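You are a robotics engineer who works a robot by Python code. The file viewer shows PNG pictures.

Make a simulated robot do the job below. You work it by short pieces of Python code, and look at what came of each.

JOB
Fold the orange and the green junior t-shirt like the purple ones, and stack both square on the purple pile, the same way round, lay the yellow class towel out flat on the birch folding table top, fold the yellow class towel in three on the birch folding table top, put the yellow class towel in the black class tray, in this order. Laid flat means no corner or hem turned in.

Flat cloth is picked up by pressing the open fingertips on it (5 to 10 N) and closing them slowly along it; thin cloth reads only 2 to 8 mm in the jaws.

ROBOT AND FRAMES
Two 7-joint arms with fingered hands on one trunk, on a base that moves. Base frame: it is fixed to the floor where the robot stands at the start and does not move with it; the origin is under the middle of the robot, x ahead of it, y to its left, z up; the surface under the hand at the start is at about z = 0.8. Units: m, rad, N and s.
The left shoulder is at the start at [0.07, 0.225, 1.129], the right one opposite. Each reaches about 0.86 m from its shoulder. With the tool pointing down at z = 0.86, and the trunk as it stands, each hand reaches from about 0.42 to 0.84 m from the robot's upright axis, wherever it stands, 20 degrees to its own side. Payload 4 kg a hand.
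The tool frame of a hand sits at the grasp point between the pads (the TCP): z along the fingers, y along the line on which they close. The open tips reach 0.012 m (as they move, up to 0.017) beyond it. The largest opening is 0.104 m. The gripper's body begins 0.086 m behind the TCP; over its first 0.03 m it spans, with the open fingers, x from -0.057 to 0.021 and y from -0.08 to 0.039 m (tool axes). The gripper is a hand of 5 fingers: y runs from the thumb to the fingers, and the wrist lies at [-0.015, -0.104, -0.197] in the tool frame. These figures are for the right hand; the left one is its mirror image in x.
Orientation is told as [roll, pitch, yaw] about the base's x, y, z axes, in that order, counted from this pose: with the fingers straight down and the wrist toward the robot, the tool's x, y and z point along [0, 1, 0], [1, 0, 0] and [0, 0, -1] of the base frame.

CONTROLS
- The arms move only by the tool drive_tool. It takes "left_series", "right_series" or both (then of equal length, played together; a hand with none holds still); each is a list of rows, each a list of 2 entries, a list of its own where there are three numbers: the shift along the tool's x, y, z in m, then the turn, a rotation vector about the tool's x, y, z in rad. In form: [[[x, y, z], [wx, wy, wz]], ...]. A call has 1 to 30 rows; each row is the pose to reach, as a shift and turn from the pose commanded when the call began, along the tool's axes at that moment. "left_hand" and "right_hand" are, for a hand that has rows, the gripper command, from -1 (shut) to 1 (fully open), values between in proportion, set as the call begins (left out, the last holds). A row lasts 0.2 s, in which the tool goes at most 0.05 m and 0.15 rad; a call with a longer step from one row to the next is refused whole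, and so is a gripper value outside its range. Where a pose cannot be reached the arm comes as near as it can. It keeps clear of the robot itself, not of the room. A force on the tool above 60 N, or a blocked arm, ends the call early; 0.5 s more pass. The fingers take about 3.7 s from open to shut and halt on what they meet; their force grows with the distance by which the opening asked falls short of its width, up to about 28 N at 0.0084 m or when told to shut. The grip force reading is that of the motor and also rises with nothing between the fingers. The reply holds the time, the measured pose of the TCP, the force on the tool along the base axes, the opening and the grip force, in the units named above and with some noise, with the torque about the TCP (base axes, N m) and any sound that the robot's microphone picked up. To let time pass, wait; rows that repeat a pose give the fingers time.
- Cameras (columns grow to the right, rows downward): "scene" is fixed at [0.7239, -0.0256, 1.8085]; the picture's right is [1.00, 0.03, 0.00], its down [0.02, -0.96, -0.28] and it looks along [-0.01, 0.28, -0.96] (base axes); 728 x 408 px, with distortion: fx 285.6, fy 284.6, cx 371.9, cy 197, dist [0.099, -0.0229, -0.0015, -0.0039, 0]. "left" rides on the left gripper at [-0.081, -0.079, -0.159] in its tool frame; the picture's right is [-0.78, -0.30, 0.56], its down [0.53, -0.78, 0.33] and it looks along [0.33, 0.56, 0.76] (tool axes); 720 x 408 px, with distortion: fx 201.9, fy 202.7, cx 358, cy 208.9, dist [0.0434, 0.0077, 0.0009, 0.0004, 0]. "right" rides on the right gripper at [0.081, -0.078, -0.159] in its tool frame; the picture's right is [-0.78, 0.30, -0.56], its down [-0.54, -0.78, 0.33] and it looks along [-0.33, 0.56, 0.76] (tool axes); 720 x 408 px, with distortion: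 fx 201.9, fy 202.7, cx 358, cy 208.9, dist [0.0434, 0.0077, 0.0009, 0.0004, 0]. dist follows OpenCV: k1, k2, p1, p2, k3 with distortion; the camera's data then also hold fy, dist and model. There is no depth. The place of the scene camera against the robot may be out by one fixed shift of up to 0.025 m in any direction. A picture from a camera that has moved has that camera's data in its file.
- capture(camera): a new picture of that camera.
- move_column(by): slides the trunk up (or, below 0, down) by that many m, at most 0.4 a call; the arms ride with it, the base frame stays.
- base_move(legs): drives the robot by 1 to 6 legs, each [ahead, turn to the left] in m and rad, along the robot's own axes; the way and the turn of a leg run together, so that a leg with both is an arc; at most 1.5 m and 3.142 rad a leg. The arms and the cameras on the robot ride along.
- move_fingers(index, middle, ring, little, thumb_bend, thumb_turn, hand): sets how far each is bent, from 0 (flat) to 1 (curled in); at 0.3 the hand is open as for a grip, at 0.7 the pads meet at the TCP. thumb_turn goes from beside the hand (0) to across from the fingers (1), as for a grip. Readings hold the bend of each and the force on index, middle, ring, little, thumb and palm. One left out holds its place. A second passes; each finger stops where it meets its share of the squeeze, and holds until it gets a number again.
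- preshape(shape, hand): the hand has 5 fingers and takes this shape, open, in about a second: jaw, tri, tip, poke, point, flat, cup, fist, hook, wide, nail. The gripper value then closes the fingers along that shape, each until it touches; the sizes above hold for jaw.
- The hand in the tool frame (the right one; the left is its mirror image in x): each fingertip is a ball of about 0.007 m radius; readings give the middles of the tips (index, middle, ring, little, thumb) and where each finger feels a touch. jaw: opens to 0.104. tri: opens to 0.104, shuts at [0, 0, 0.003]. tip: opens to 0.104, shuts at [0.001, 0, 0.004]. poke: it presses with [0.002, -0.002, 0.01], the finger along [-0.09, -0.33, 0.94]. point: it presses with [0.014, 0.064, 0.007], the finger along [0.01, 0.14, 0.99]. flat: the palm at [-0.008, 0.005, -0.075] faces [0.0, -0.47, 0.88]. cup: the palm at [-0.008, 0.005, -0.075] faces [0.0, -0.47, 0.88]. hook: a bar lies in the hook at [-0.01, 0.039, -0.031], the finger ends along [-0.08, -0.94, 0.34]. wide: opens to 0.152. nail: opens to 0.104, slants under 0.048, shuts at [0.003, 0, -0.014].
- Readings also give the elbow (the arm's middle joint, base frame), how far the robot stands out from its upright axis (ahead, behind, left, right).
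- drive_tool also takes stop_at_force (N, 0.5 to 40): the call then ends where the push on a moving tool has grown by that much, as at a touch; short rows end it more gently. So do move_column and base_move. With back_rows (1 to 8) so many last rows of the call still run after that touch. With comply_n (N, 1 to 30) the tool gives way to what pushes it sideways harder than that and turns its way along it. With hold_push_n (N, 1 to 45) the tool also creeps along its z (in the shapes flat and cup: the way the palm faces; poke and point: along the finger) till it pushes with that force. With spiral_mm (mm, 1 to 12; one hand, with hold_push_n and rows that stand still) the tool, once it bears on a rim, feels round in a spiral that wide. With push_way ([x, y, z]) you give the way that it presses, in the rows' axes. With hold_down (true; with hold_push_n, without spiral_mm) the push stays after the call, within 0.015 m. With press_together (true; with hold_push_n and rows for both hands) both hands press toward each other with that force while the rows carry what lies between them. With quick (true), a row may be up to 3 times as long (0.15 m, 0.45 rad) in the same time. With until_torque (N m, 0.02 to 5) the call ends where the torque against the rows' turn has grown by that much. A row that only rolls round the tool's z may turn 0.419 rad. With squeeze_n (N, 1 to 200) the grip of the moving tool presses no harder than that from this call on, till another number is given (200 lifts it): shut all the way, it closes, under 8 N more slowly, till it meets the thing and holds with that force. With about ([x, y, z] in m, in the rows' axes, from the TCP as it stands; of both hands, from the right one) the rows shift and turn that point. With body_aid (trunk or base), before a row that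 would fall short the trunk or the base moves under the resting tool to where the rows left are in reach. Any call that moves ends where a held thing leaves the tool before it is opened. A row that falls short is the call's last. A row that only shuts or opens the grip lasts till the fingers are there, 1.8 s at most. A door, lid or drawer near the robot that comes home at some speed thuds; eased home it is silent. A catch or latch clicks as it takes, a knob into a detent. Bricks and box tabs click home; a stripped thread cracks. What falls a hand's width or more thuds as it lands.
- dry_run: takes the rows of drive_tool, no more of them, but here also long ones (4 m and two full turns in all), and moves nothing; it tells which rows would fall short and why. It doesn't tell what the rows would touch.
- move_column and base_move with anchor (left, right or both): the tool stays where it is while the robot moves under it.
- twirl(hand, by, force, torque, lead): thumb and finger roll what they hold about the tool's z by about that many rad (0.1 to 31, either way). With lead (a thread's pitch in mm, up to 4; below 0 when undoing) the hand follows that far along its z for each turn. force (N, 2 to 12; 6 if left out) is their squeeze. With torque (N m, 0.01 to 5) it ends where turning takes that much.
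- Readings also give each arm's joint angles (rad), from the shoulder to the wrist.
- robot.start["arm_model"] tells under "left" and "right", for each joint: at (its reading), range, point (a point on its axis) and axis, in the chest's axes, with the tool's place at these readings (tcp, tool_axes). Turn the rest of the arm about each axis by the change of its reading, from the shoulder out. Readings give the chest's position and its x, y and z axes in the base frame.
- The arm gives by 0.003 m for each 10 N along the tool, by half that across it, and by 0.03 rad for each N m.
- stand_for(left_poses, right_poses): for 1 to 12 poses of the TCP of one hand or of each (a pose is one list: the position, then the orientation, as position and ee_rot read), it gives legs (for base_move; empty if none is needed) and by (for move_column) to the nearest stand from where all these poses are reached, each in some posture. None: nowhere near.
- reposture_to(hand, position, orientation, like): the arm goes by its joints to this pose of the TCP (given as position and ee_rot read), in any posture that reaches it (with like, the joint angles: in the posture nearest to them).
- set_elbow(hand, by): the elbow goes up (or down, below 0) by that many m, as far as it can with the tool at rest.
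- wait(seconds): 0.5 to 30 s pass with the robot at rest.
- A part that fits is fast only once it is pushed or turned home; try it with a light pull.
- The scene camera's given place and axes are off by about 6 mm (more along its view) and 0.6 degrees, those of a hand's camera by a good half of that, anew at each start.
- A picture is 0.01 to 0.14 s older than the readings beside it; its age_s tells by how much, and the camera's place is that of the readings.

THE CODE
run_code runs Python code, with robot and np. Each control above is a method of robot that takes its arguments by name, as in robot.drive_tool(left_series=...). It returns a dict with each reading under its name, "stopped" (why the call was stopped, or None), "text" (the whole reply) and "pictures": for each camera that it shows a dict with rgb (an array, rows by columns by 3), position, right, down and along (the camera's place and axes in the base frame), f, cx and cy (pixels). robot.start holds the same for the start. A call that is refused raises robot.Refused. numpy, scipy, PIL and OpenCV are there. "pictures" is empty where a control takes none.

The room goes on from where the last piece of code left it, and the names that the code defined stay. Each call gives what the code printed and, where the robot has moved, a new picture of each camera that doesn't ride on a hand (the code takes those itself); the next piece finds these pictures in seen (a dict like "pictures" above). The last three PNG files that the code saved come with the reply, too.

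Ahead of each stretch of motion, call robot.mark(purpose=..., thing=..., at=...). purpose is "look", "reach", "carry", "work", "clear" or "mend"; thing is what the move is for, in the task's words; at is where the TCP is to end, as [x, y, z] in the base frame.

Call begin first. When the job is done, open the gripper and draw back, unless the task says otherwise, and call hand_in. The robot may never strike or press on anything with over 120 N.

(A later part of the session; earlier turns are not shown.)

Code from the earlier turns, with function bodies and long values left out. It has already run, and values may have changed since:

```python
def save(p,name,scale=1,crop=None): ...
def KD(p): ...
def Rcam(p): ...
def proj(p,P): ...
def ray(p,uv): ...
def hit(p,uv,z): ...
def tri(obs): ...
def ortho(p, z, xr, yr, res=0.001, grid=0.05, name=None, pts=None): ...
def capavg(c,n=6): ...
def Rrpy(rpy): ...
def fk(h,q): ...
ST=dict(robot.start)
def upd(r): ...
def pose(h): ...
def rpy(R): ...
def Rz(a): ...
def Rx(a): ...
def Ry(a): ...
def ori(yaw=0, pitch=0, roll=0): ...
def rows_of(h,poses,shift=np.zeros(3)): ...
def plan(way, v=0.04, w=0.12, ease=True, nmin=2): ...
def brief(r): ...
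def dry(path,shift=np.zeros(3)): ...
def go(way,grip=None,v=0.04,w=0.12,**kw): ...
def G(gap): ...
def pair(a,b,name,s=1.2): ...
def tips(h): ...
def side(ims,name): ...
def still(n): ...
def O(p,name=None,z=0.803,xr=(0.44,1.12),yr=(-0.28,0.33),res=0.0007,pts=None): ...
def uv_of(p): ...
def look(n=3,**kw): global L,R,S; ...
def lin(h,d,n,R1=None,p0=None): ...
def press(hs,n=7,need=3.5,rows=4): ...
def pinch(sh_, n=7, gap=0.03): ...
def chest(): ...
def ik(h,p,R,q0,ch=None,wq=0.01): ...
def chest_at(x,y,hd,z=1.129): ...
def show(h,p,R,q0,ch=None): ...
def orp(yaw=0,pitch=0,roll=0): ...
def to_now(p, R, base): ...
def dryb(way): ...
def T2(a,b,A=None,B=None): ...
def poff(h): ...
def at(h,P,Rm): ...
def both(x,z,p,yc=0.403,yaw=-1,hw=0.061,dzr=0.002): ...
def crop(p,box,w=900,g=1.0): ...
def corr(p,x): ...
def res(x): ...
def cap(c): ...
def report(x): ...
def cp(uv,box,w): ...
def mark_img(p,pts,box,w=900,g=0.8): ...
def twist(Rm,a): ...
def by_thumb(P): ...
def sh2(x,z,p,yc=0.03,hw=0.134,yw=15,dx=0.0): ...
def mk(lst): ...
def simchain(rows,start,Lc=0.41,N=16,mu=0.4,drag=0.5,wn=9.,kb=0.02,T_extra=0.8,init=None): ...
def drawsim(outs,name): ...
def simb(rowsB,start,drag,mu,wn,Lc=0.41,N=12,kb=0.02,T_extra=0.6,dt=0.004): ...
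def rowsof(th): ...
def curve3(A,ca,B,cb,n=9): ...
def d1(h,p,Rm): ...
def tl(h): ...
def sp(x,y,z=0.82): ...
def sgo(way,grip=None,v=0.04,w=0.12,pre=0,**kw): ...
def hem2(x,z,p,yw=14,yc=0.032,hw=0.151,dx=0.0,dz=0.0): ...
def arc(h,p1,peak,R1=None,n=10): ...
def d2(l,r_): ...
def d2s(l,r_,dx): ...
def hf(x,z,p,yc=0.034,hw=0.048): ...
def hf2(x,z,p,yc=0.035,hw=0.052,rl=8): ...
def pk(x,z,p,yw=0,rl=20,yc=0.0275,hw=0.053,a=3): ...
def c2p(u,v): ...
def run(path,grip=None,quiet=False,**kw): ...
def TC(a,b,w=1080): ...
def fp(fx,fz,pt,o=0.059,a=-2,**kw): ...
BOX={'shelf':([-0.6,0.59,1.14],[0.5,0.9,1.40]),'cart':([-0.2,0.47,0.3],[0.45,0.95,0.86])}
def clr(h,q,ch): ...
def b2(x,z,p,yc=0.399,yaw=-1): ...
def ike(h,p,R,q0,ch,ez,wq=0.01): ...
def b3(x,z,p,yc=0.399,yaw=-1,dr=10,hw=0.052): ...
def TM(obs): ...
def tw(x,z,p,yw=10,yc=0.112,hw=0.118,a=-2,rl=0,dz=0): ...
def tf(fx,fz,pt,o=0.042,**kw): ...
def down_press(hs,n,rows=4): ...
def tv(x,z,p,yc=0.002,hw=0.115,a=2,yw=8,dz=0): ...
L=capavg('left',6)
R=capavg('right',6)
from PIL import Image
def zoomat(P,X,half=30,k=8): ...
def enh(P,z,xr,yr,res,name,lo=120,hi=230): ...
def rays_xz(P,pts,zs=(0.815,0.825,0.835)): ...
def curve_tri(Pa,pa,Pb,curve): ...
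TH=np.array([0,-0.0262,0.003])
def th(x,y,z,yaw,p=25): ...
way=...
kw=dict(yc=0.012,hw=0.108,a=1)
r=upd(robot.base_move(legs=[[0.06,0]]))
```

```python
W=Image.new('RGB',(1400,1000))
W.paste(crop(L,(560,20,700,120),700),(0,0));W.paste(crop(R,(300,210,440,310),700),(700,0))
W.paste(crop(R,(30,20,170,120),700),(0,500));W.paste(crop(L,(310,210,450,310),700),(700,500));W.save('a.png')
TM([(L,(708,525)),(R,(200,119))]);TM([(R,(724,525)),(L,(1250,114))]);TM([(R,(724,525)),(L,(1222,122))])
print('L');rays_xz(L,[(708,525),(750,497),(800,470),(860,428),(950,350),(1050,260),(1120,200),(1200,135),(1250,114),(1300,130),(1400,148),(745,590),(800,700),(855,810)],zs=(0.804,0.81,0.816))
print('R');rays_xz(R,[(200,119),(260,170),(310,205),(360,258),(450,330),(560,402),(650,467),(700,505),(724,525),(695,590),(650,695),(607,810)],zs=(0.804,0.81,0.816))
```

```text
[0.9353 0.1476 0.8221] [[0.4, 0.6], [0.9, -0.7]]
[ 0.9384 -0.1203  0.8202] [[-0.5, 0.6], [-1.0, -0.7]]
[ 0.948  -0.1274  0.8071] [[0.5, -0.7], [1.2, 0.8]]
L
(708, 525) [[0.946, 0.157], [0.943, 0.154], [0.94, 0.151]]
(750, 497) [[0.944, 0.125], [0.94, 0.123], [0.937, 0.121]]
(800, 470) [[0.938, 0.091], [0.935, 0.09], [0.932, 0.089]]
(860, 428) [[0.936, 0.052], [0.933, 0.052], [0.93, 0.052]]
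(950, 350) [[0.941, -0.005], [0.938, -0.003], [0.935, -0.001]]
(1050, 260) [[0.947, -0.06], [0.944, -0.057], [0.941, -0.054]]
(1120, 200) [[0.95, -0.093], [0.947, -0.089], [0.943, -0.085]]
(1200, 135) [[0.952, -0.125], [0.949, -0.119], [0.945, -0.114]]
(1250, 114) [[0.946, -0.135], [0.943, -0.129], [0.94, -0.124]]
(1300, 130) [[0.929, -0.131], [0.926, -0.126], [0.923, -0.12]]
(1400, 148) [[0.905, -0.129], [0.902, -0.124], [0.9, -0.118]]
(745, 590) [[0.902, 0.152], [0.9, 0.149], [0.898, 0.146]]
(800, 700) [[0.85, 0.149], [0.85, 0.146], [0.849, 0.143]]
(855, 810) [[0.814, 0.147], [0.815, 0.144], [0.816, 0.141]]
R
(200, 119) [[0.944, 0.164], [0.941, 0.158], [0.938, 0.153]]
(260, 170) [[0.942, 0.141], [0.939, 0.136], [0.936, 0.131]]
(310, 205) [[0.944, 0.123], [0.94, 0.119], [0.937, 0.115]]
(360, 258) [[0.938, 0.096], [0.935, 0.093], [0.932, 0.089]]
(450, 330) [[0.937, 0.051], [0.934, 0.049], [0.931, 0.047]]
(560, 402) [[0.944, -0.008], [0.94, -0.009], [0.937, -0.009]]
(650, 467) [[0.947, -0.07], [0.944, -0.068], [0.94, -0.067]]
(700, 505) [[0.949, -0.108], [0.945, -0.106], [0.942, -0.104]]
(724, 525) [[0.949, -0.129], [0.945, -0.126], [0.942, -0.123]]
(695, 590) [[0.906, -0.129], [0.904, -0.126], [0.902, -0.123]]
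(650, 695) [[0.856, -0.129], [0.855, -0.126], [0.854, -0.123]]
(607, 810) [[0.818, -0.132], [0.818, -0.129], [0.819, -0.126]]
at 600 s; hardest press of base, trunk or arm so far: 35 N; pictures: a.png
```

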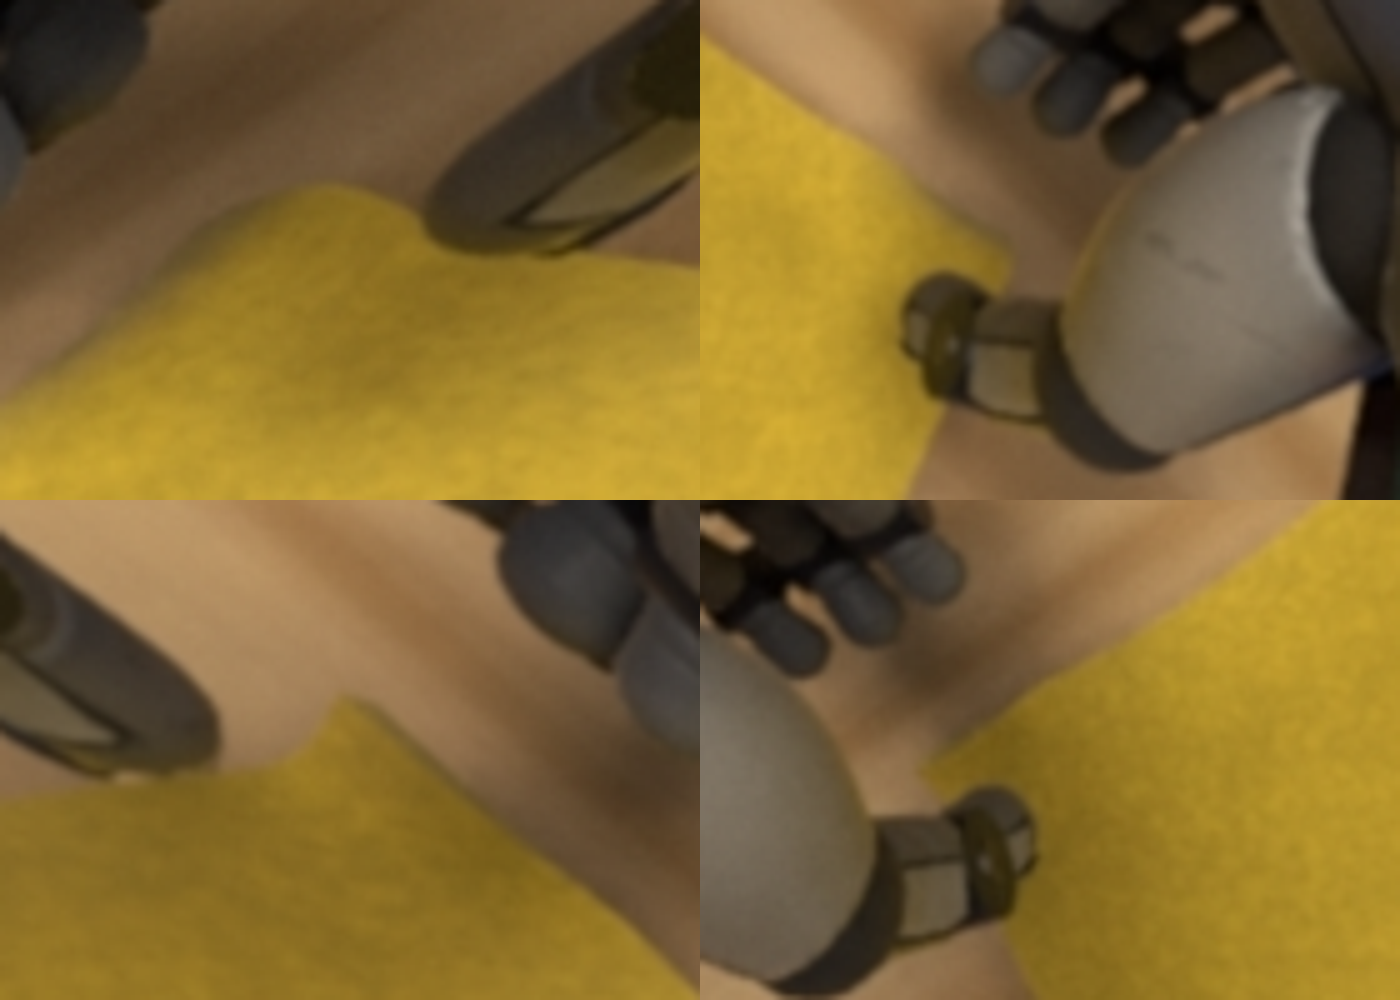

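```python
robot.mark(purpose='reach',thing='yellow class towel, far corners',at=[0.908,0.012,0.815])
kw=dict(yc=0.012,hw=0.112,a=1.2)
sgo(mk([tv(0.911,0.838,1,**kw),tv(0.908,0.817,0,**kw)]),v=0.025)
press(['left','right'],n=8,need=4.5)
for h in ['left','right']: print(h,np.round(tips(h),4).tolist())
pinch({'left':-0.018,'right':-0.018},n=8,gap=0.038)
print(tl('left'),tl('right'))
look(xr=(0.5,1.05),yr=(-0.25,0.25),res=0.0007,z=0.81)
```

```text
t=600.8 stop=None
 l p=[0.9038, 0.124, 0.818] rpy=[-0.2, -0.3, -6.5] F=[0.1, 1.0, 1.1] gap=0.0364 gf=0.1 ff=[0.0, 0.0, 0.1, 0.0, 0.0, 0.0] el=[0.523, 0.281, 0.965]
 r p=[0.909, -0.1005, 0.8179] rpy=[0.0, -0.1, 9.3] F=[-0.6, 1.0, 0.9] gap=0.0359 gf=0.0 ff=[0.1, 0.1, 0.1, 0.0, 0.0, 0.0] el=[0.549, -0.296, 0.963]
t=601.9 stop=None
 l p=[0.9042, 0.1241, 0.8146] rpy=[-0.1, -0.6, -6.5] F=[0.5, 1.2, 5.9] gap=0.0367 gf=0.2 ff=[0.0, 0.1, 0.0, 0.1, 0.0, 0.0] el=[0.522, 0.28, 0.964]
 r p=[0.9094, -0.0995, 0.8145] rpy=[0.0, -0.4, 9.3] F=[-1.4, -0.2, 6.5] gap=0.0361 gf=0.1 ff=[0.0, 0.1, 0.0, 0.1, 0.0, 0.0] el=[0.549, -0.294, 0.961]
left [[0.9281, 0.1153, 0.811], [0.9302, 0.1324, 0.8107], [0.9332, 0.1484, 0.8148], [0.9365, 0.1631, 0.8264], [0.8782, 0.1268, 0.8115]]
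right [[0.9333, -0.0894, 0.8108], [0.9364, -0.1059, 0.8112], [0.9384, -0.122, 0.8143], [0.943, -0.1379, 0.8266], [0.8835, -0.1034, 0.8111]]
t=604.2 stop=None
 l p=[0.8861, 0.1243, 0.8152] rpy=[-0.4, -0.8, -6.6] F=[1.5, -0.4, 7.7] gap=0.0000 gf=27.8 ff=[0.0, 0.1, 0.0, 0.1, 0.0, 0.1] el=[0.511, 0.291, 0.954]
 r p=[0.8908, -0.101, 0.8152] rpy=[0.2, -0.6, 9.4] F=[-1.4, 2.2, 9.7] gap=0.0000 gf=27.7 ff=[0.1, 0.0, 0.0, 0.1, 0.1, 0.0] el=[0.538, -0.306, 0.951]
[[-0.0068, 0.0057, 0.0047], [0.0123, 0.0033, 0.0041], [-0.0017, -0.0094, 0.003]] [[0.0078, 0.0069, 0.0048], [-0.0135, 0.0018, 0.004], [0.0014, -0.0049, 0.0027]]
at 605 s; hardest press of base, trunk or arm so far: 35 N; pictures: scene, a.png, b.png, c.png
```

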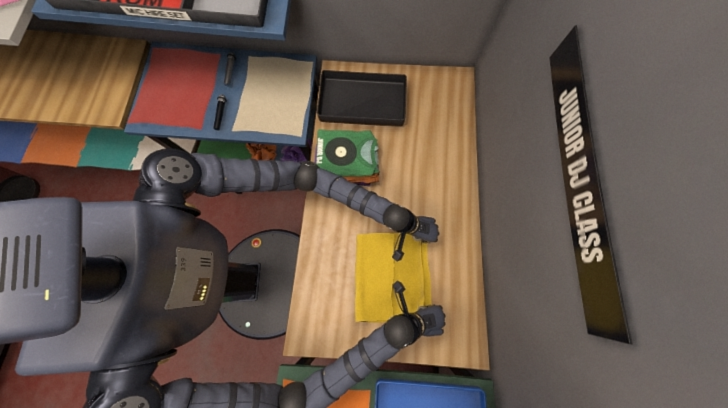

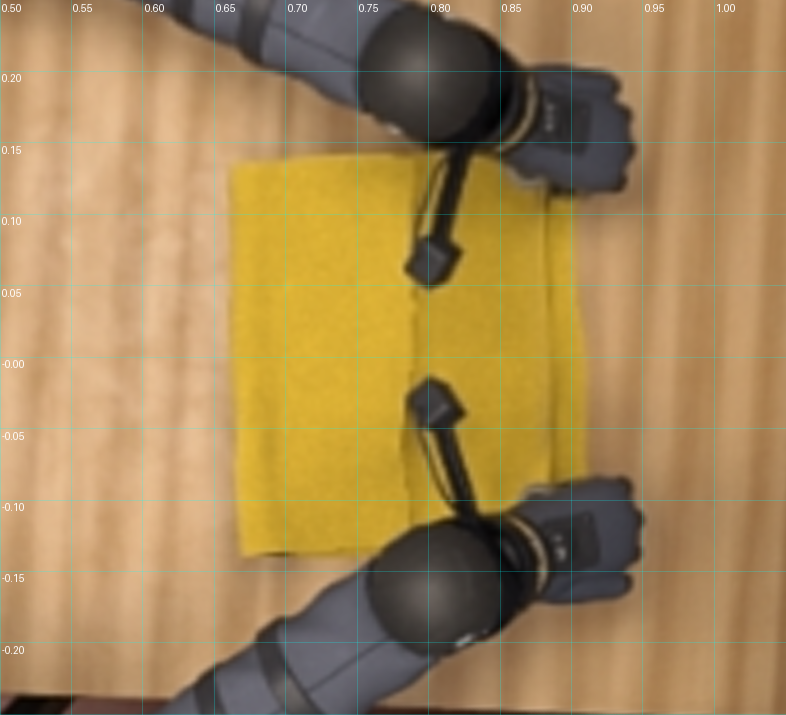

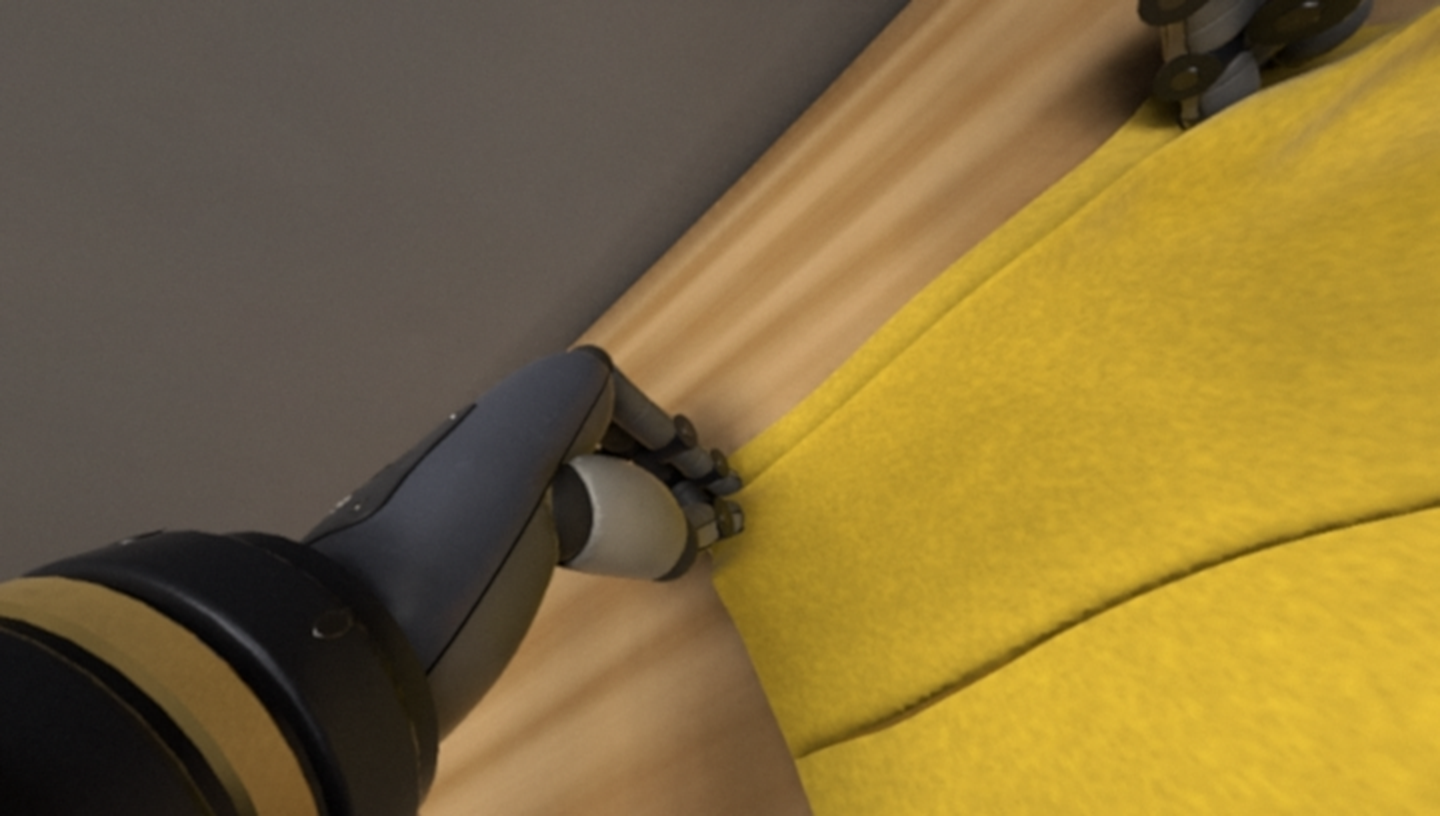

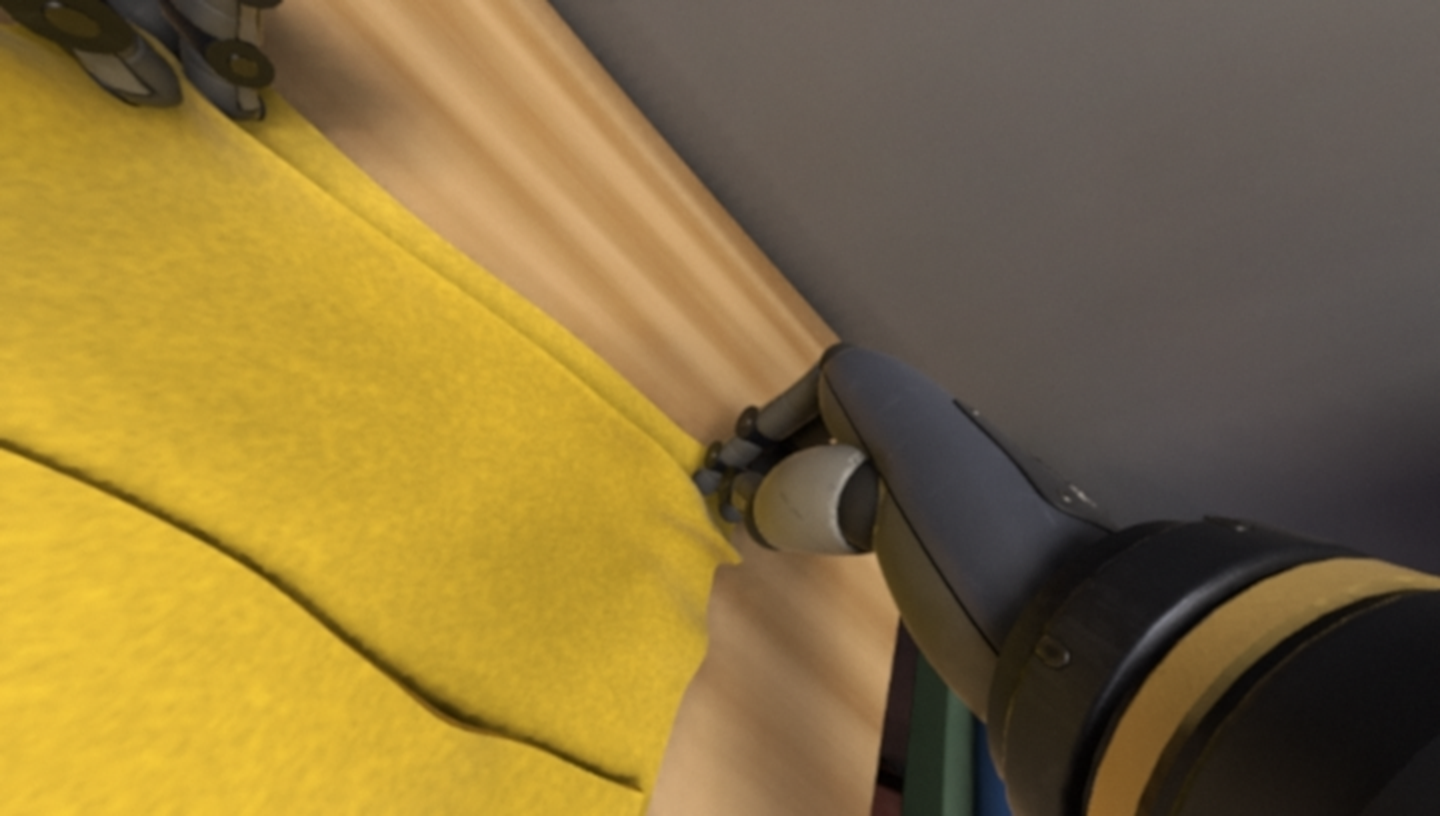

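```python
L=capavg('left',6);R=capavg('right',6)
W=Image.new('RGB',(1400,1000))
W.paste(crop(L,(550,0,720,110),700,0.7),(0,0));W.paste(crop(R,(290,205,430,345),500,0.7),(700,0))
W.paste(crop(R,(0,0,170,110),700,0.7),(0,500));W.paste(crop(L,(310,205,450,345),500,0.7),(700,500));W.save('a.png')
for h in ['left','right']: print(h,np.round(tips(h),4).tolist())
print(np.round(proj(R,tips('right')),1).tolist(),np.round(proj(L,tips('right')),1).tolist())
rays_xz(R,[(742,562),(718,565),(710,600),(708,650),(680,700),(650,790),(690,485),(650,440),(700,440)],zs=(0.804,0.812,0.82))
rays_xz(L,[(1439,8),(1380,45),(1300,72),(1250,95),(1190,130),(1150,100)],zs=(0.804,0.812,0.82))
```

```text
left [[0.891, 0.1169, 0.8106], [0.8908, 0.1361, 0.8111], [0.8902, 0.1522, 0.8142], [0.8931, 0.167, 0.827], [0.8766, 0.1237, 0.8121]]
right [[0.8964, -0.0922, 0.8105], [0.8948, -0.114, 0.8112], [0.8956, -0.1278, 0.8149], [0.8992, -0.1433, 0.8279], [0.8858, -0.1004, 0.8125]]
[[352.3, 237.5], [368.0, 252.4], [380.4, 259.5], [401.5, 264.1], [354.9, 251.2]] [[603.3, 50.0], [654.5, 13.2], [694.0, -22.5], [762.9, -101.8], [644.4, 36.3]]
(742, 562) [[0.877, -0.134], [0.873, -0.129], [0.869, -0.124]]
(718, 565) [[0.868, -0.123], [0.865, -0.118], [0.861, -0.114]]
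(710, 600) [[0.853, -0.126], [0.85, -0.122], [0.848, -0.117]]
(708, 650) [[0.836, -0.135], [0.834, -0.13], [0.833, -0.125]]
(680, 700) [[0.816, -0.132], [0.815, -0.127], [0.814, -0.122]]
(650, 790) [[0.79, -0.134], [0.79, -0.129], [0.791, -0.125]]
(690, 485) [[0.891, -0.09], [0.886, -0.088], [0.882, -0.085]]
(650, 440) [[0.895, -0.061], [0.891, -0.06], [0.886, -0.059]]
(700, 440) [[0.915, -0.083], [0.909, -0.08], [0.904, -0.078]]
(1439, 8) [[0.88, -0.126], [0.876, -0.118], [0.872, -0.109]]
(1380, 45) [[0.88, -0.117], [0.877, -0.109], [0.873, -0.101]]
(1300, 72) [[0.888, -0.109], [0.884, -0.101], [0.88, -0.094]]
(1250, 95) [[0.892, -0.101], [0.888, -0.094], [0.883, -0.086]]
(1190, 130) [[0.895, -0.088], [0.89, -0.082], [0.886, -0.075]]
(1150, 100) [[0.915, -0.095], [0.909, -0.088], [0.904, -0.081]]
at 609 s; hardest press of base, trunk or arm so far: 35 N; pictures: a.png
```

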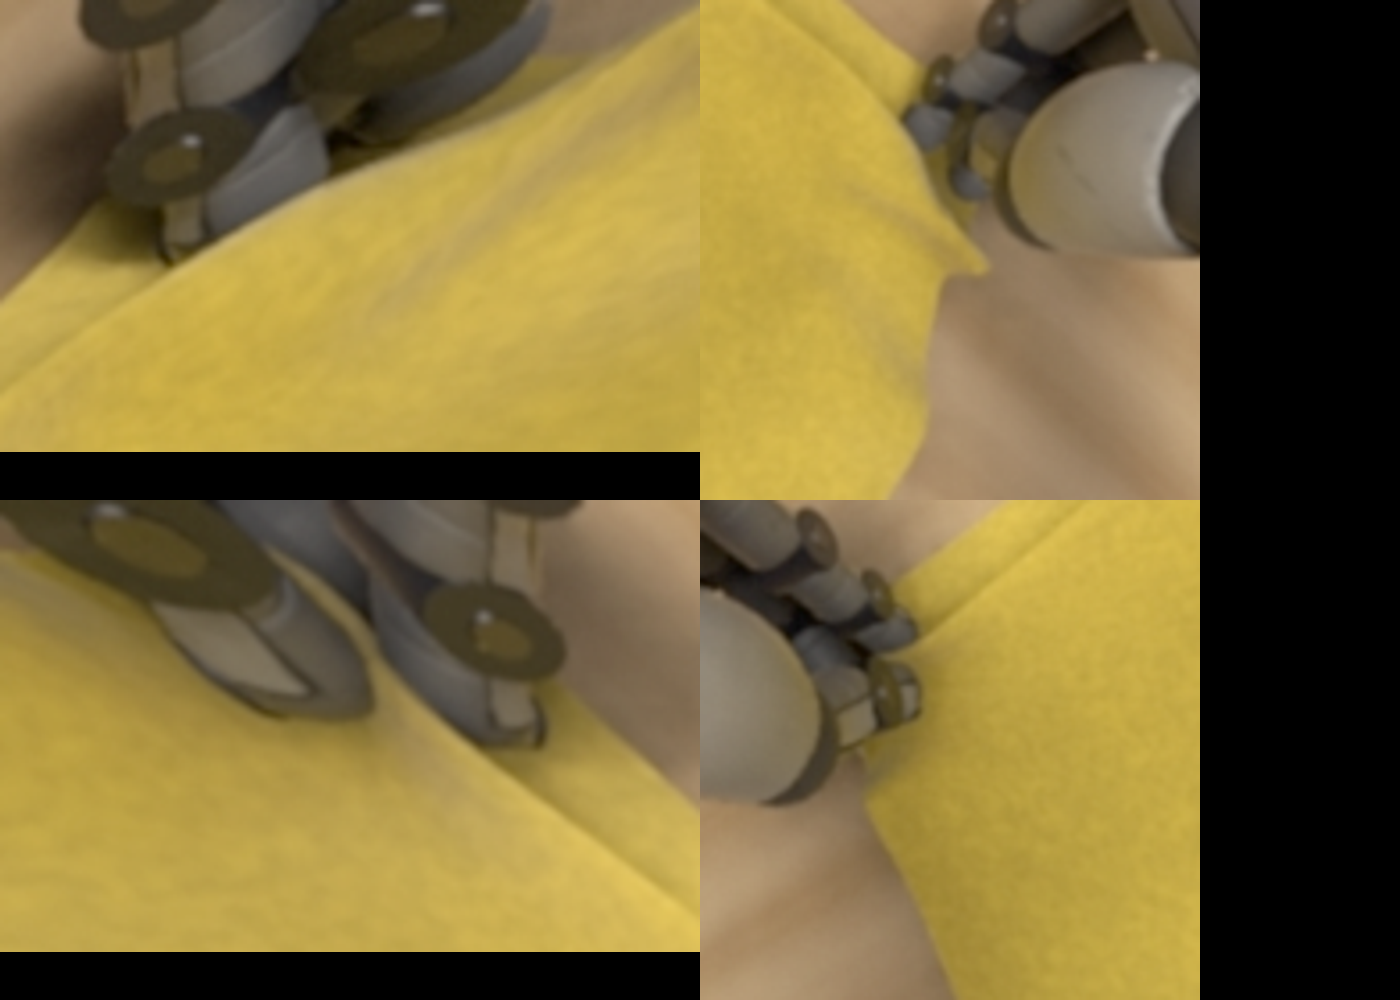

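```python
robot.mark(purpose='mend',thing='yellow class towel, far right corner',at=[0.885,-0.1,0.843])
p,Rm=pose('right')
sgo({'right':[(p+[0.004,0,0.016],ori(9,1,0)),(np.array([0.886,-0.100,0.844]),ori(9,1.5,0))]},grip={'right':G(0.03)},v=0.009)
print(tl('left'),tl('right'))
look(xr=(0.5,1.05),yr=(-0.25,0.25),res=0.0007,z=0.81)
for h in ['left','right']: print(h,np.round(tips(h),4).tolist())
```

```text
t=611.2 stop=None
 l p=[0.8863, 0.1244, 0.8149] rpy=[-0.2, -0.6, -6.7] F=[0.0, -0.3, 9.5] gap=0.0000 gf=27.7 ff=[0.0, 0.0, 0.0, 0.0, 0.0, 0.0] el=[0.511, 0.291, 0.954]
 r p=[0.8867, -0.1018, 0.8375] rpy=[-0.1, -1.3, 8.8] F=[-0.2, 0.1, -0.2] gap=0.0312 gf=0.0 ff=[0.1, 0.1, 0.1, 0.1, 0.1, 0.0] el=[0.54, -0.31, 0.954]
[[-0.0068, 0.0057, 0.0047], [0.0123, 0.0033, 0.0041], [-0.0017, -0.0094, 0.003]] [[0.006, 0.0221, 0.0031], [-0.0116, 0.0218, 0.0041], [0.0001, -0.0229, 0.0028]]
left [[0.8912, 0.117, 0.8103], [0.8911, 0.1362, 0.8108], [0.8905, 0.1523, 0.814], [0.8934, 0.167, 0.8268], [0.8768, 0.1238, 0.8118]]
right [[0.9077, -0.0925, 0.8349], [0.9101, -0.1099, 0.8339], [0.9127, -0.125, 0.8384], [0.9168, -0.1407, 0.8501], [0.8641, -0.1052, 0.8342]]
at 611 s; hardest press of base, trunk or arm so far: 35 N; pictures: scene, a.png, b.png, c.png
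```

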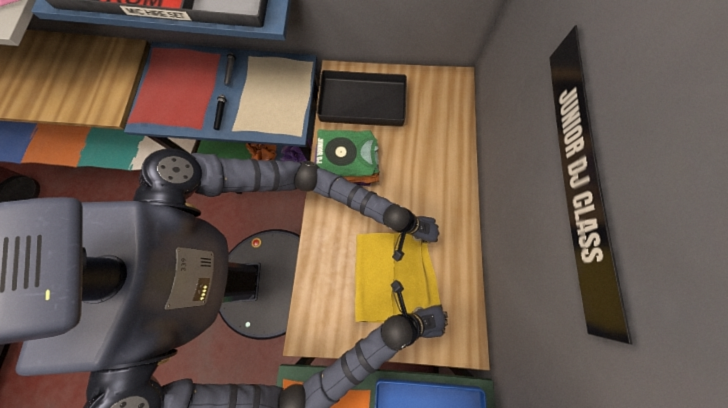

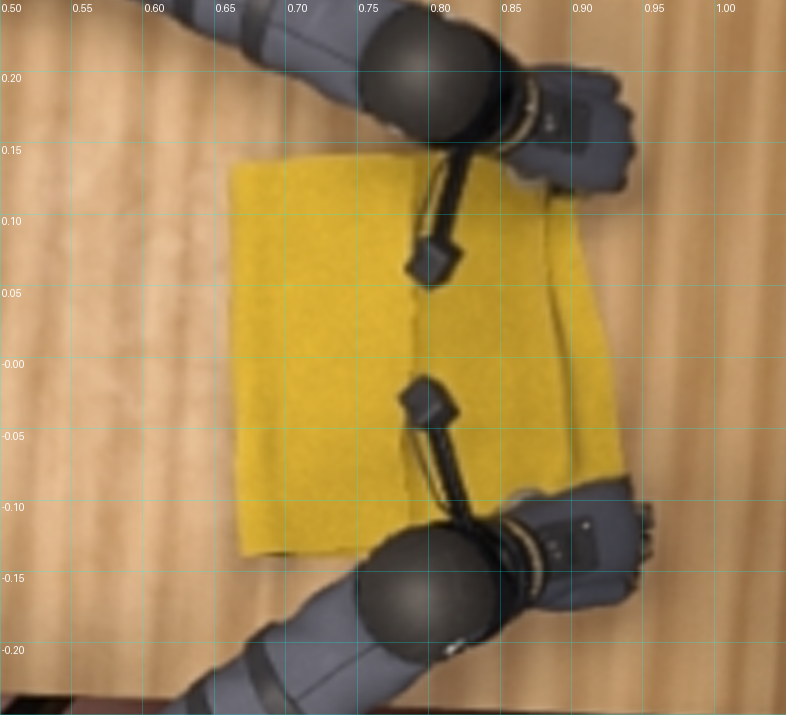

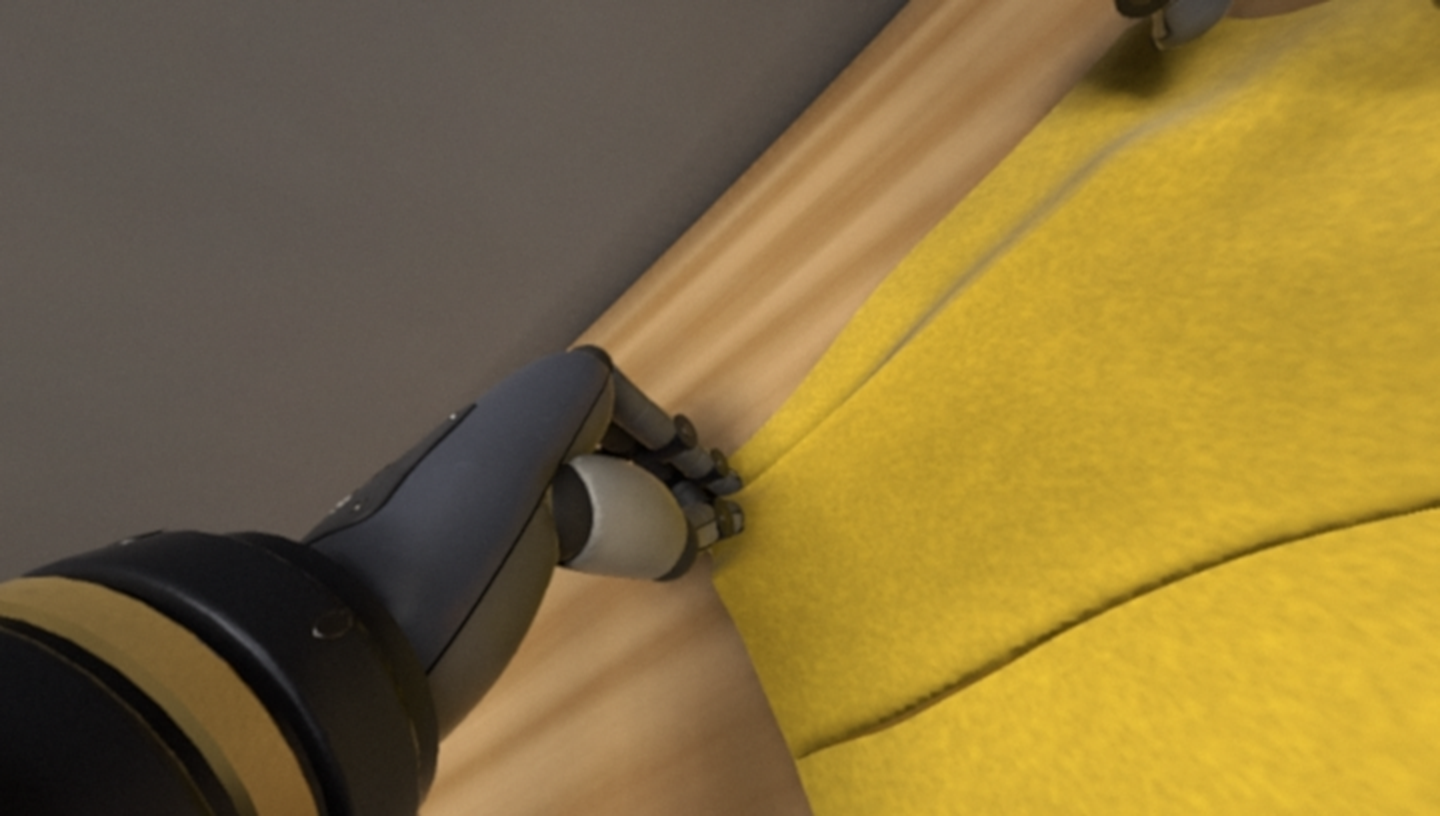

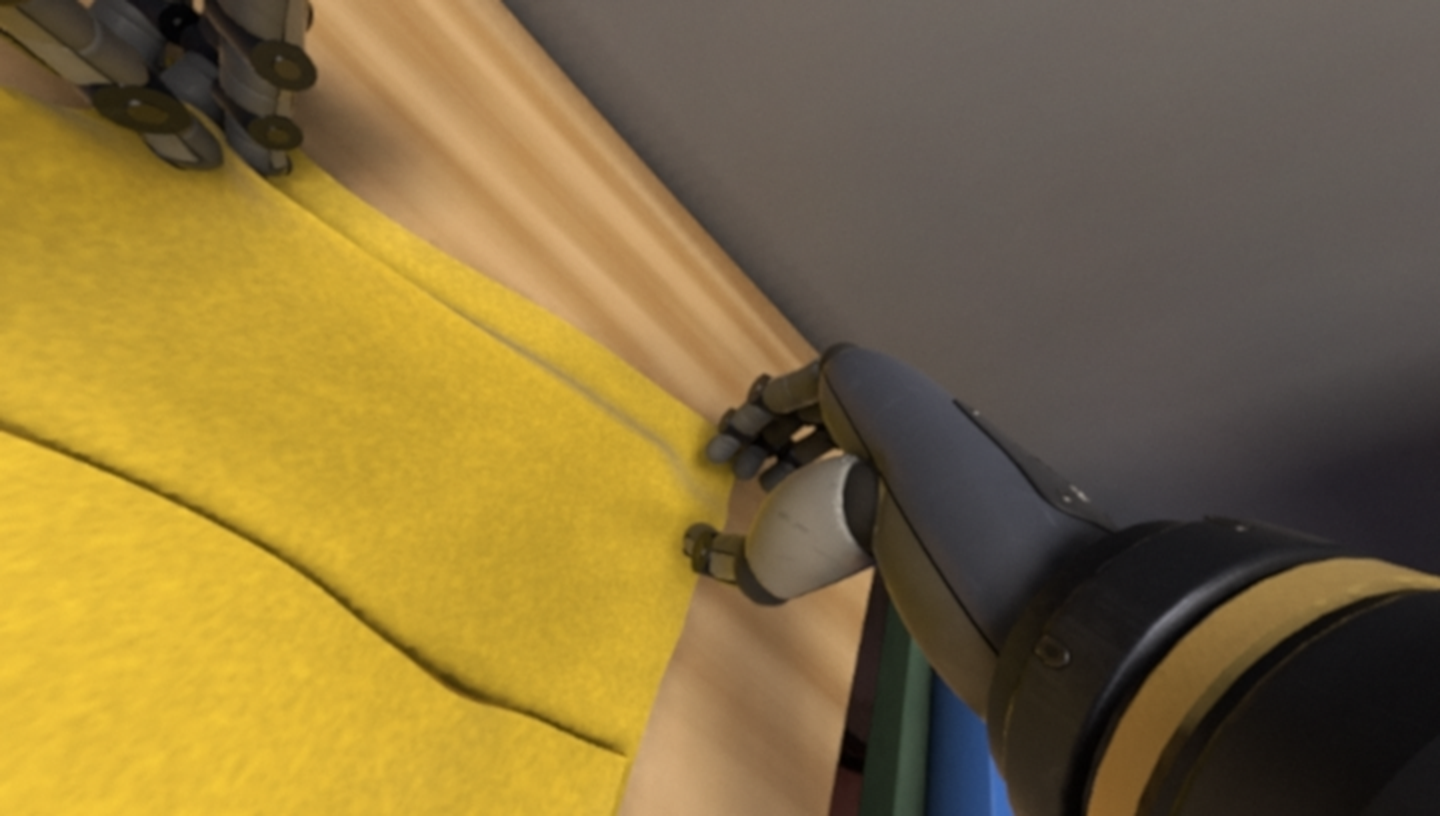

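```python
rays_xz(R,[(600,345),(690,412),(660,445),(715,495),(730,490)],zs=(0.804,0.812))
rays_xz(L,[(1080,80),(1120,35),(1140,135),(1270,50)],zs=(0.804,0.812))
robot.mark(purpose='mend',thing='yellow class towel, far right corner',at=[0.906,-0.1,0.815])
sgo({'right':[(np.array([0.903,-0.099,0.836]),ori(9,1.5,0)),(np.array([0.906,-0.099,0.817]),ori(9,1.5,0))]},grip={'right':G(0.036)},v=0.012)
press(['right'],n=8,need=5.5)
print(np.round(tips('right'),4).tolist())
pinch({'right':-0.015},n=8,gap=0.038)
print(tl('left'),tl('right'))
look(xr=(0.5,1.05),yr=(-0.25,0.25),res=0.0007,z=0.81)
```

```text
(600, 345) [[0.932, -0.012], [0.926, -0.013]]
(690, 412) [[0.938, -0.076], [0.932, -0.074]]
(660, 445) [[0.907, -0.072], [0.902, -0.07]]
(715, 495) [[0.905, -0.115], [0.9, -0.112]]
(730, 490) [[0.914, -0.123], [0.909, -0.119]]
(1080, 80) [[0.944, -0.097], [0.937, -0.09]]
(1120, 35) [[0.948, -0.115], [0.941, -0.107]]
(1140, 135) [[0.905, -0.083], [0.9, -0.077]]
(1270, 50) [[0.901, -0.114], [0.896, -0.106]]
t=612.5 stop=None
 l p=[0.8863, 0.1243, 0.8149] rpy=[-0.2, -0.6, -6.7] F=[0.0, 0.0, 9.5] gap=0.0000 gf=27.9 ff=[0.0, 0.0, 0.1, 0.0, 0.0, 0.0] el=[0.511, 0.291, 0.954]
 r p=[0.9066, -0.099, 0.8169] rpy=[-0.1, -1.3, 8.8] F=[0.2, 0.1, -0.1] gap=0.0364 gf=0.0 ff=[0.0, 0.0, 0.0, 0.0, 0.0, 0.0] el=[0.545, -0.296, 0.957]
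t=613.7 stop=None
 l p=[0.886, 0.1244, 0.815] rpy=[-0.2, -0.7, -6.7] F=[1.3, -0.3, 8.6] gap=0.0000 gf=27.9 ff=[0.0, 0.0, 0.1, 0.1, 0.0, 0.1] el=[0.511, 0.291, 0.954]
 r p=[0.9067, -0.0986, 0.8146] rpy=[0.0, -1.4, 8.8] F=[0.0, -1.0, 8.7] gap=0.0356 gf=0.1 ff=[0.1, 0.1, 0.1, 0.1, 0.0, 0.1] el=[0.545, -0.295, 0.957]
[[0.9301, -0.0892, 0.8118], [0.9337, -0.1056, 0.8114], [0.9349, -0.1215, 0.8151], [0.9392, -0.1364, 0.8269], [0.8813, -0.1028, 0.8111]]
t=616.0 stop=None
 l p=[0.886, 0.1243, 0.8149] rpy=[-0.1, -0.7, -6.7] F=[1.3, 0.0, 8.5] gap=0.0000 gf=28.2 ff=[0.1, 0.1, 0.1, 0.1, 0.0, 0.1] el=[0.511, 0.291, 0.954]
 r p=[0.8924, -0.1009, 0.8151] rpy=[0.1, -1.7, 8.8] F=[-0.5, -0.4, 9.1] gap=0.0000 gf=28.5 ff=[0.1, 0.0, 0.1, 0.0, 0.0, 0.0] el=[0.536, -0.305, 0.948]
[[-0.0068, 0.0057, 0.0047], [0.0123, 0.0033, 0.0041], [-0.0017, -0.0094, 0.003]] [[0.0065, 0.0082, 0.0035], [-0.0114, 0.0066, 0.0042], [0.0003, -0.0074, 0.0034]]
at 616 s; hardest press of base, trunk or arm so far: 35 N; pictures: scene, a.png, b.png, c.png
```

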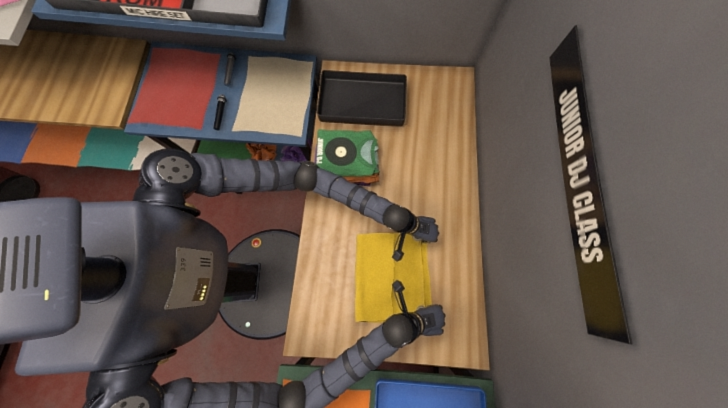

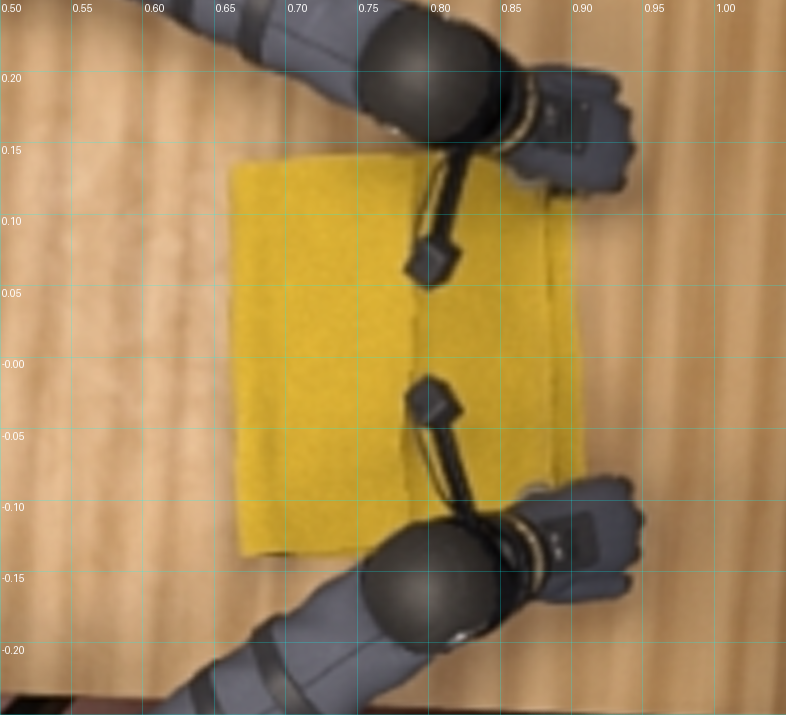

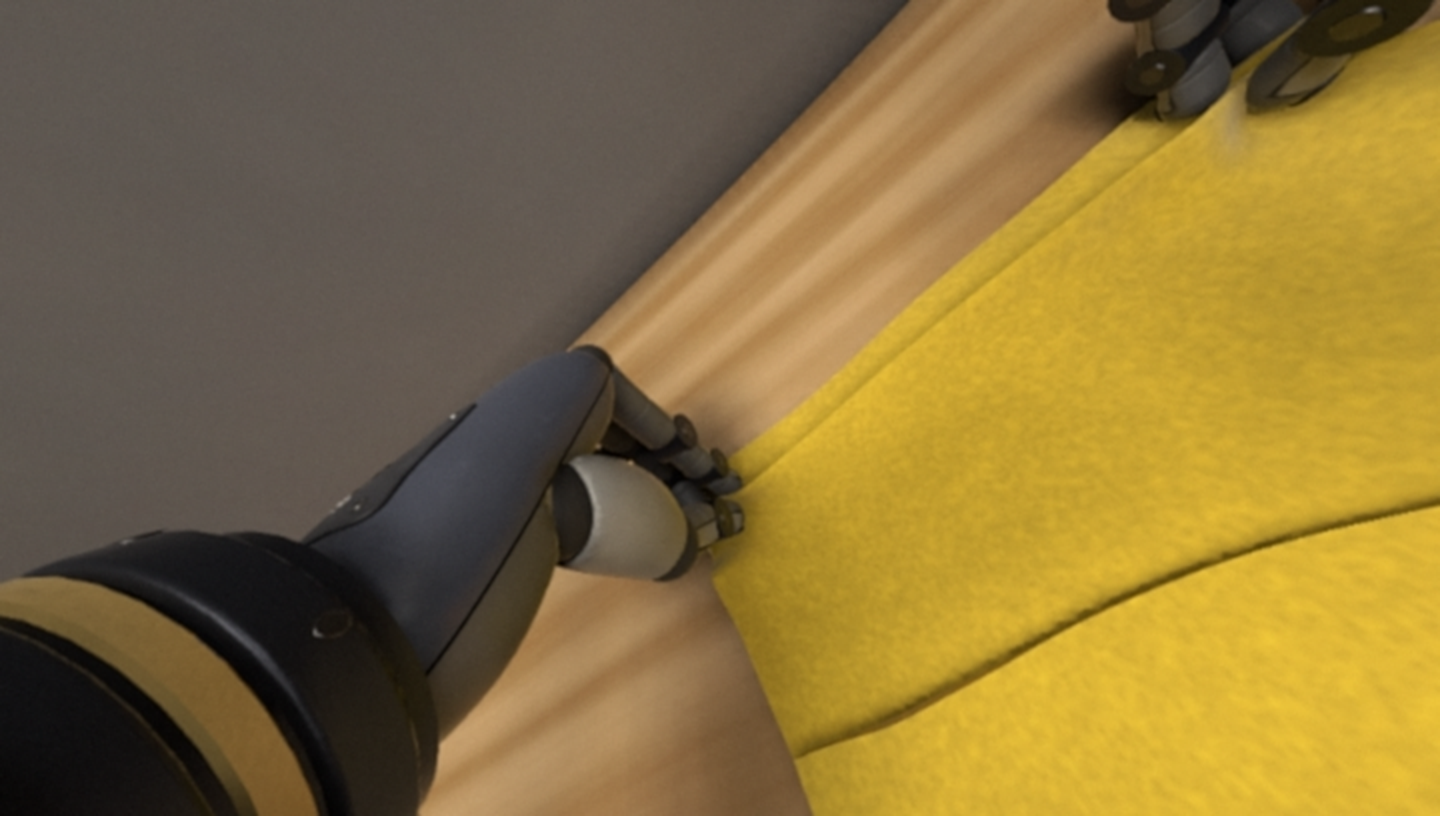

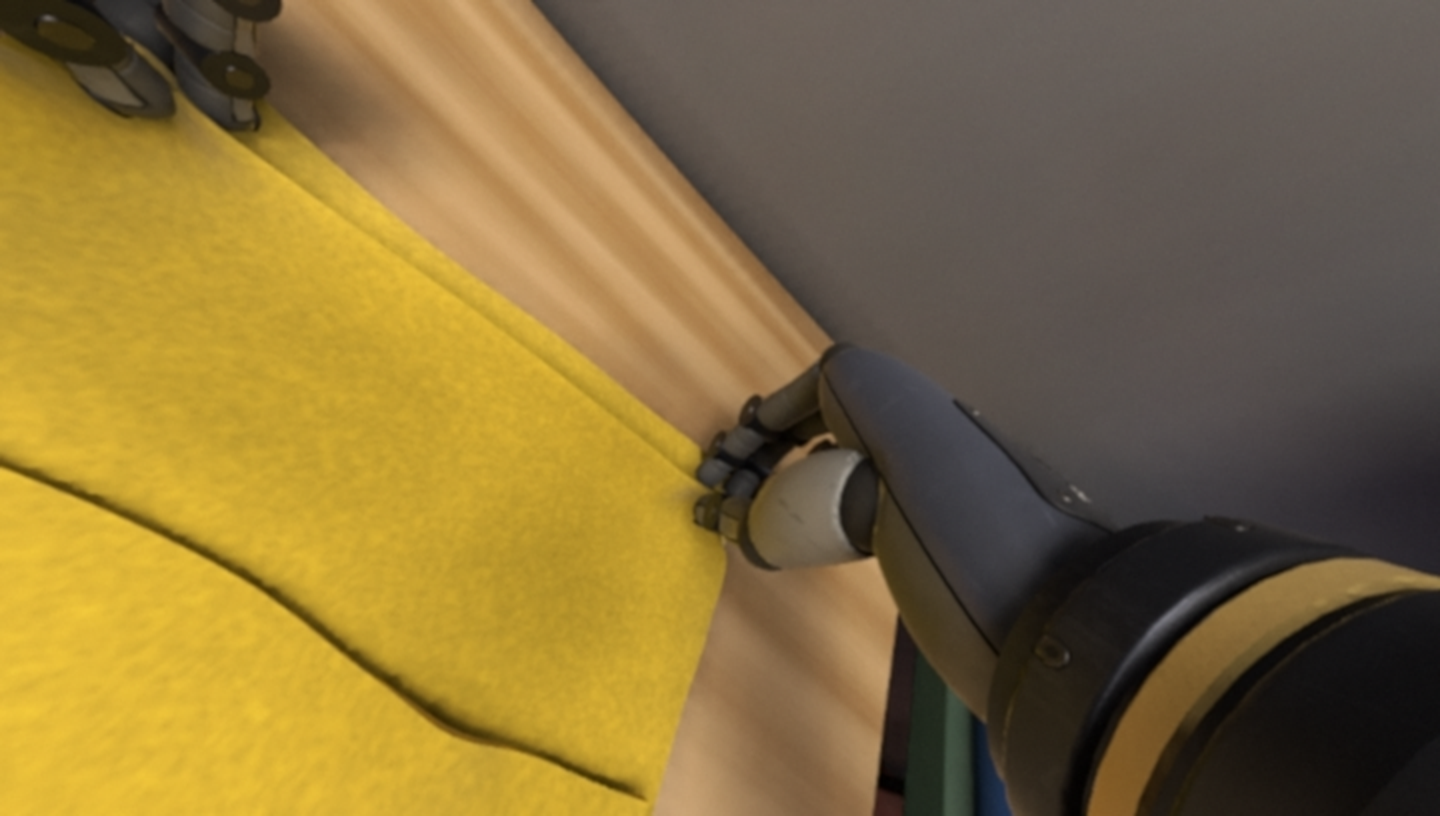

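```python
robot.mark(purpose='work',thing='yellow class towel, second fold',at=[0.73,0.003,0.838])
kw=dict(hw=0.1135,a=1.4)
sgo(mk([tv(0.878,0.843,2,yc=0.012,**kw),tv(0.85,0.869,6,yc=0.011,**kw),tv(0.812,0.88,11,yc=0.009,**kw),tv(0.768,0.868,16,yc=0.006,**kw),tv(0.731,0.839,20,yc=0.004,**kw)]),v=0.022)
print(tl('left'),tl('right'))
look(xr=(0.5,1.05),yr=(-0.25,0.25),res=0.0007,z=0.81)
```

```text
t=619.4 stop=None
 l p=[0.7293, 0.1193, 0.8344] rpy=[0.0, -19.5, -6.6] F=[-0.4, -0.8, 1.9] gap=0.0000 gf=28.0 ff=[0.1, 0.1, 0.0, 0.0, 0.1, 0.1] el=[0.372, 0.373, 0.887]
 r p=[0.7329, -0.1101, 0.8349] rpy=[-0.1, -19.3, 9.6] F=[0.0, 1.7, 1.0] gap=0.0000 gf=28.2 ff=[0.1, 0.0, 0.0, 0.0, 0.0, 0.1] el=[0.411, -0.398, 0.889]
[[-0.0066, 0.0063, 0.0051], [0.0114, 0.0032, 0.0038], [-0.0022, -0.0084, 0.0026]] [[0.0097, 0.0092, 0.0054], [-0.011, 0.0056, 0.0049], [0.0016, -0.0066, 0.0027]]
at 619 s; hardest press of base, trunk or arm so far: 35 N; pictures: scene, a.png, b.png, c.png
```

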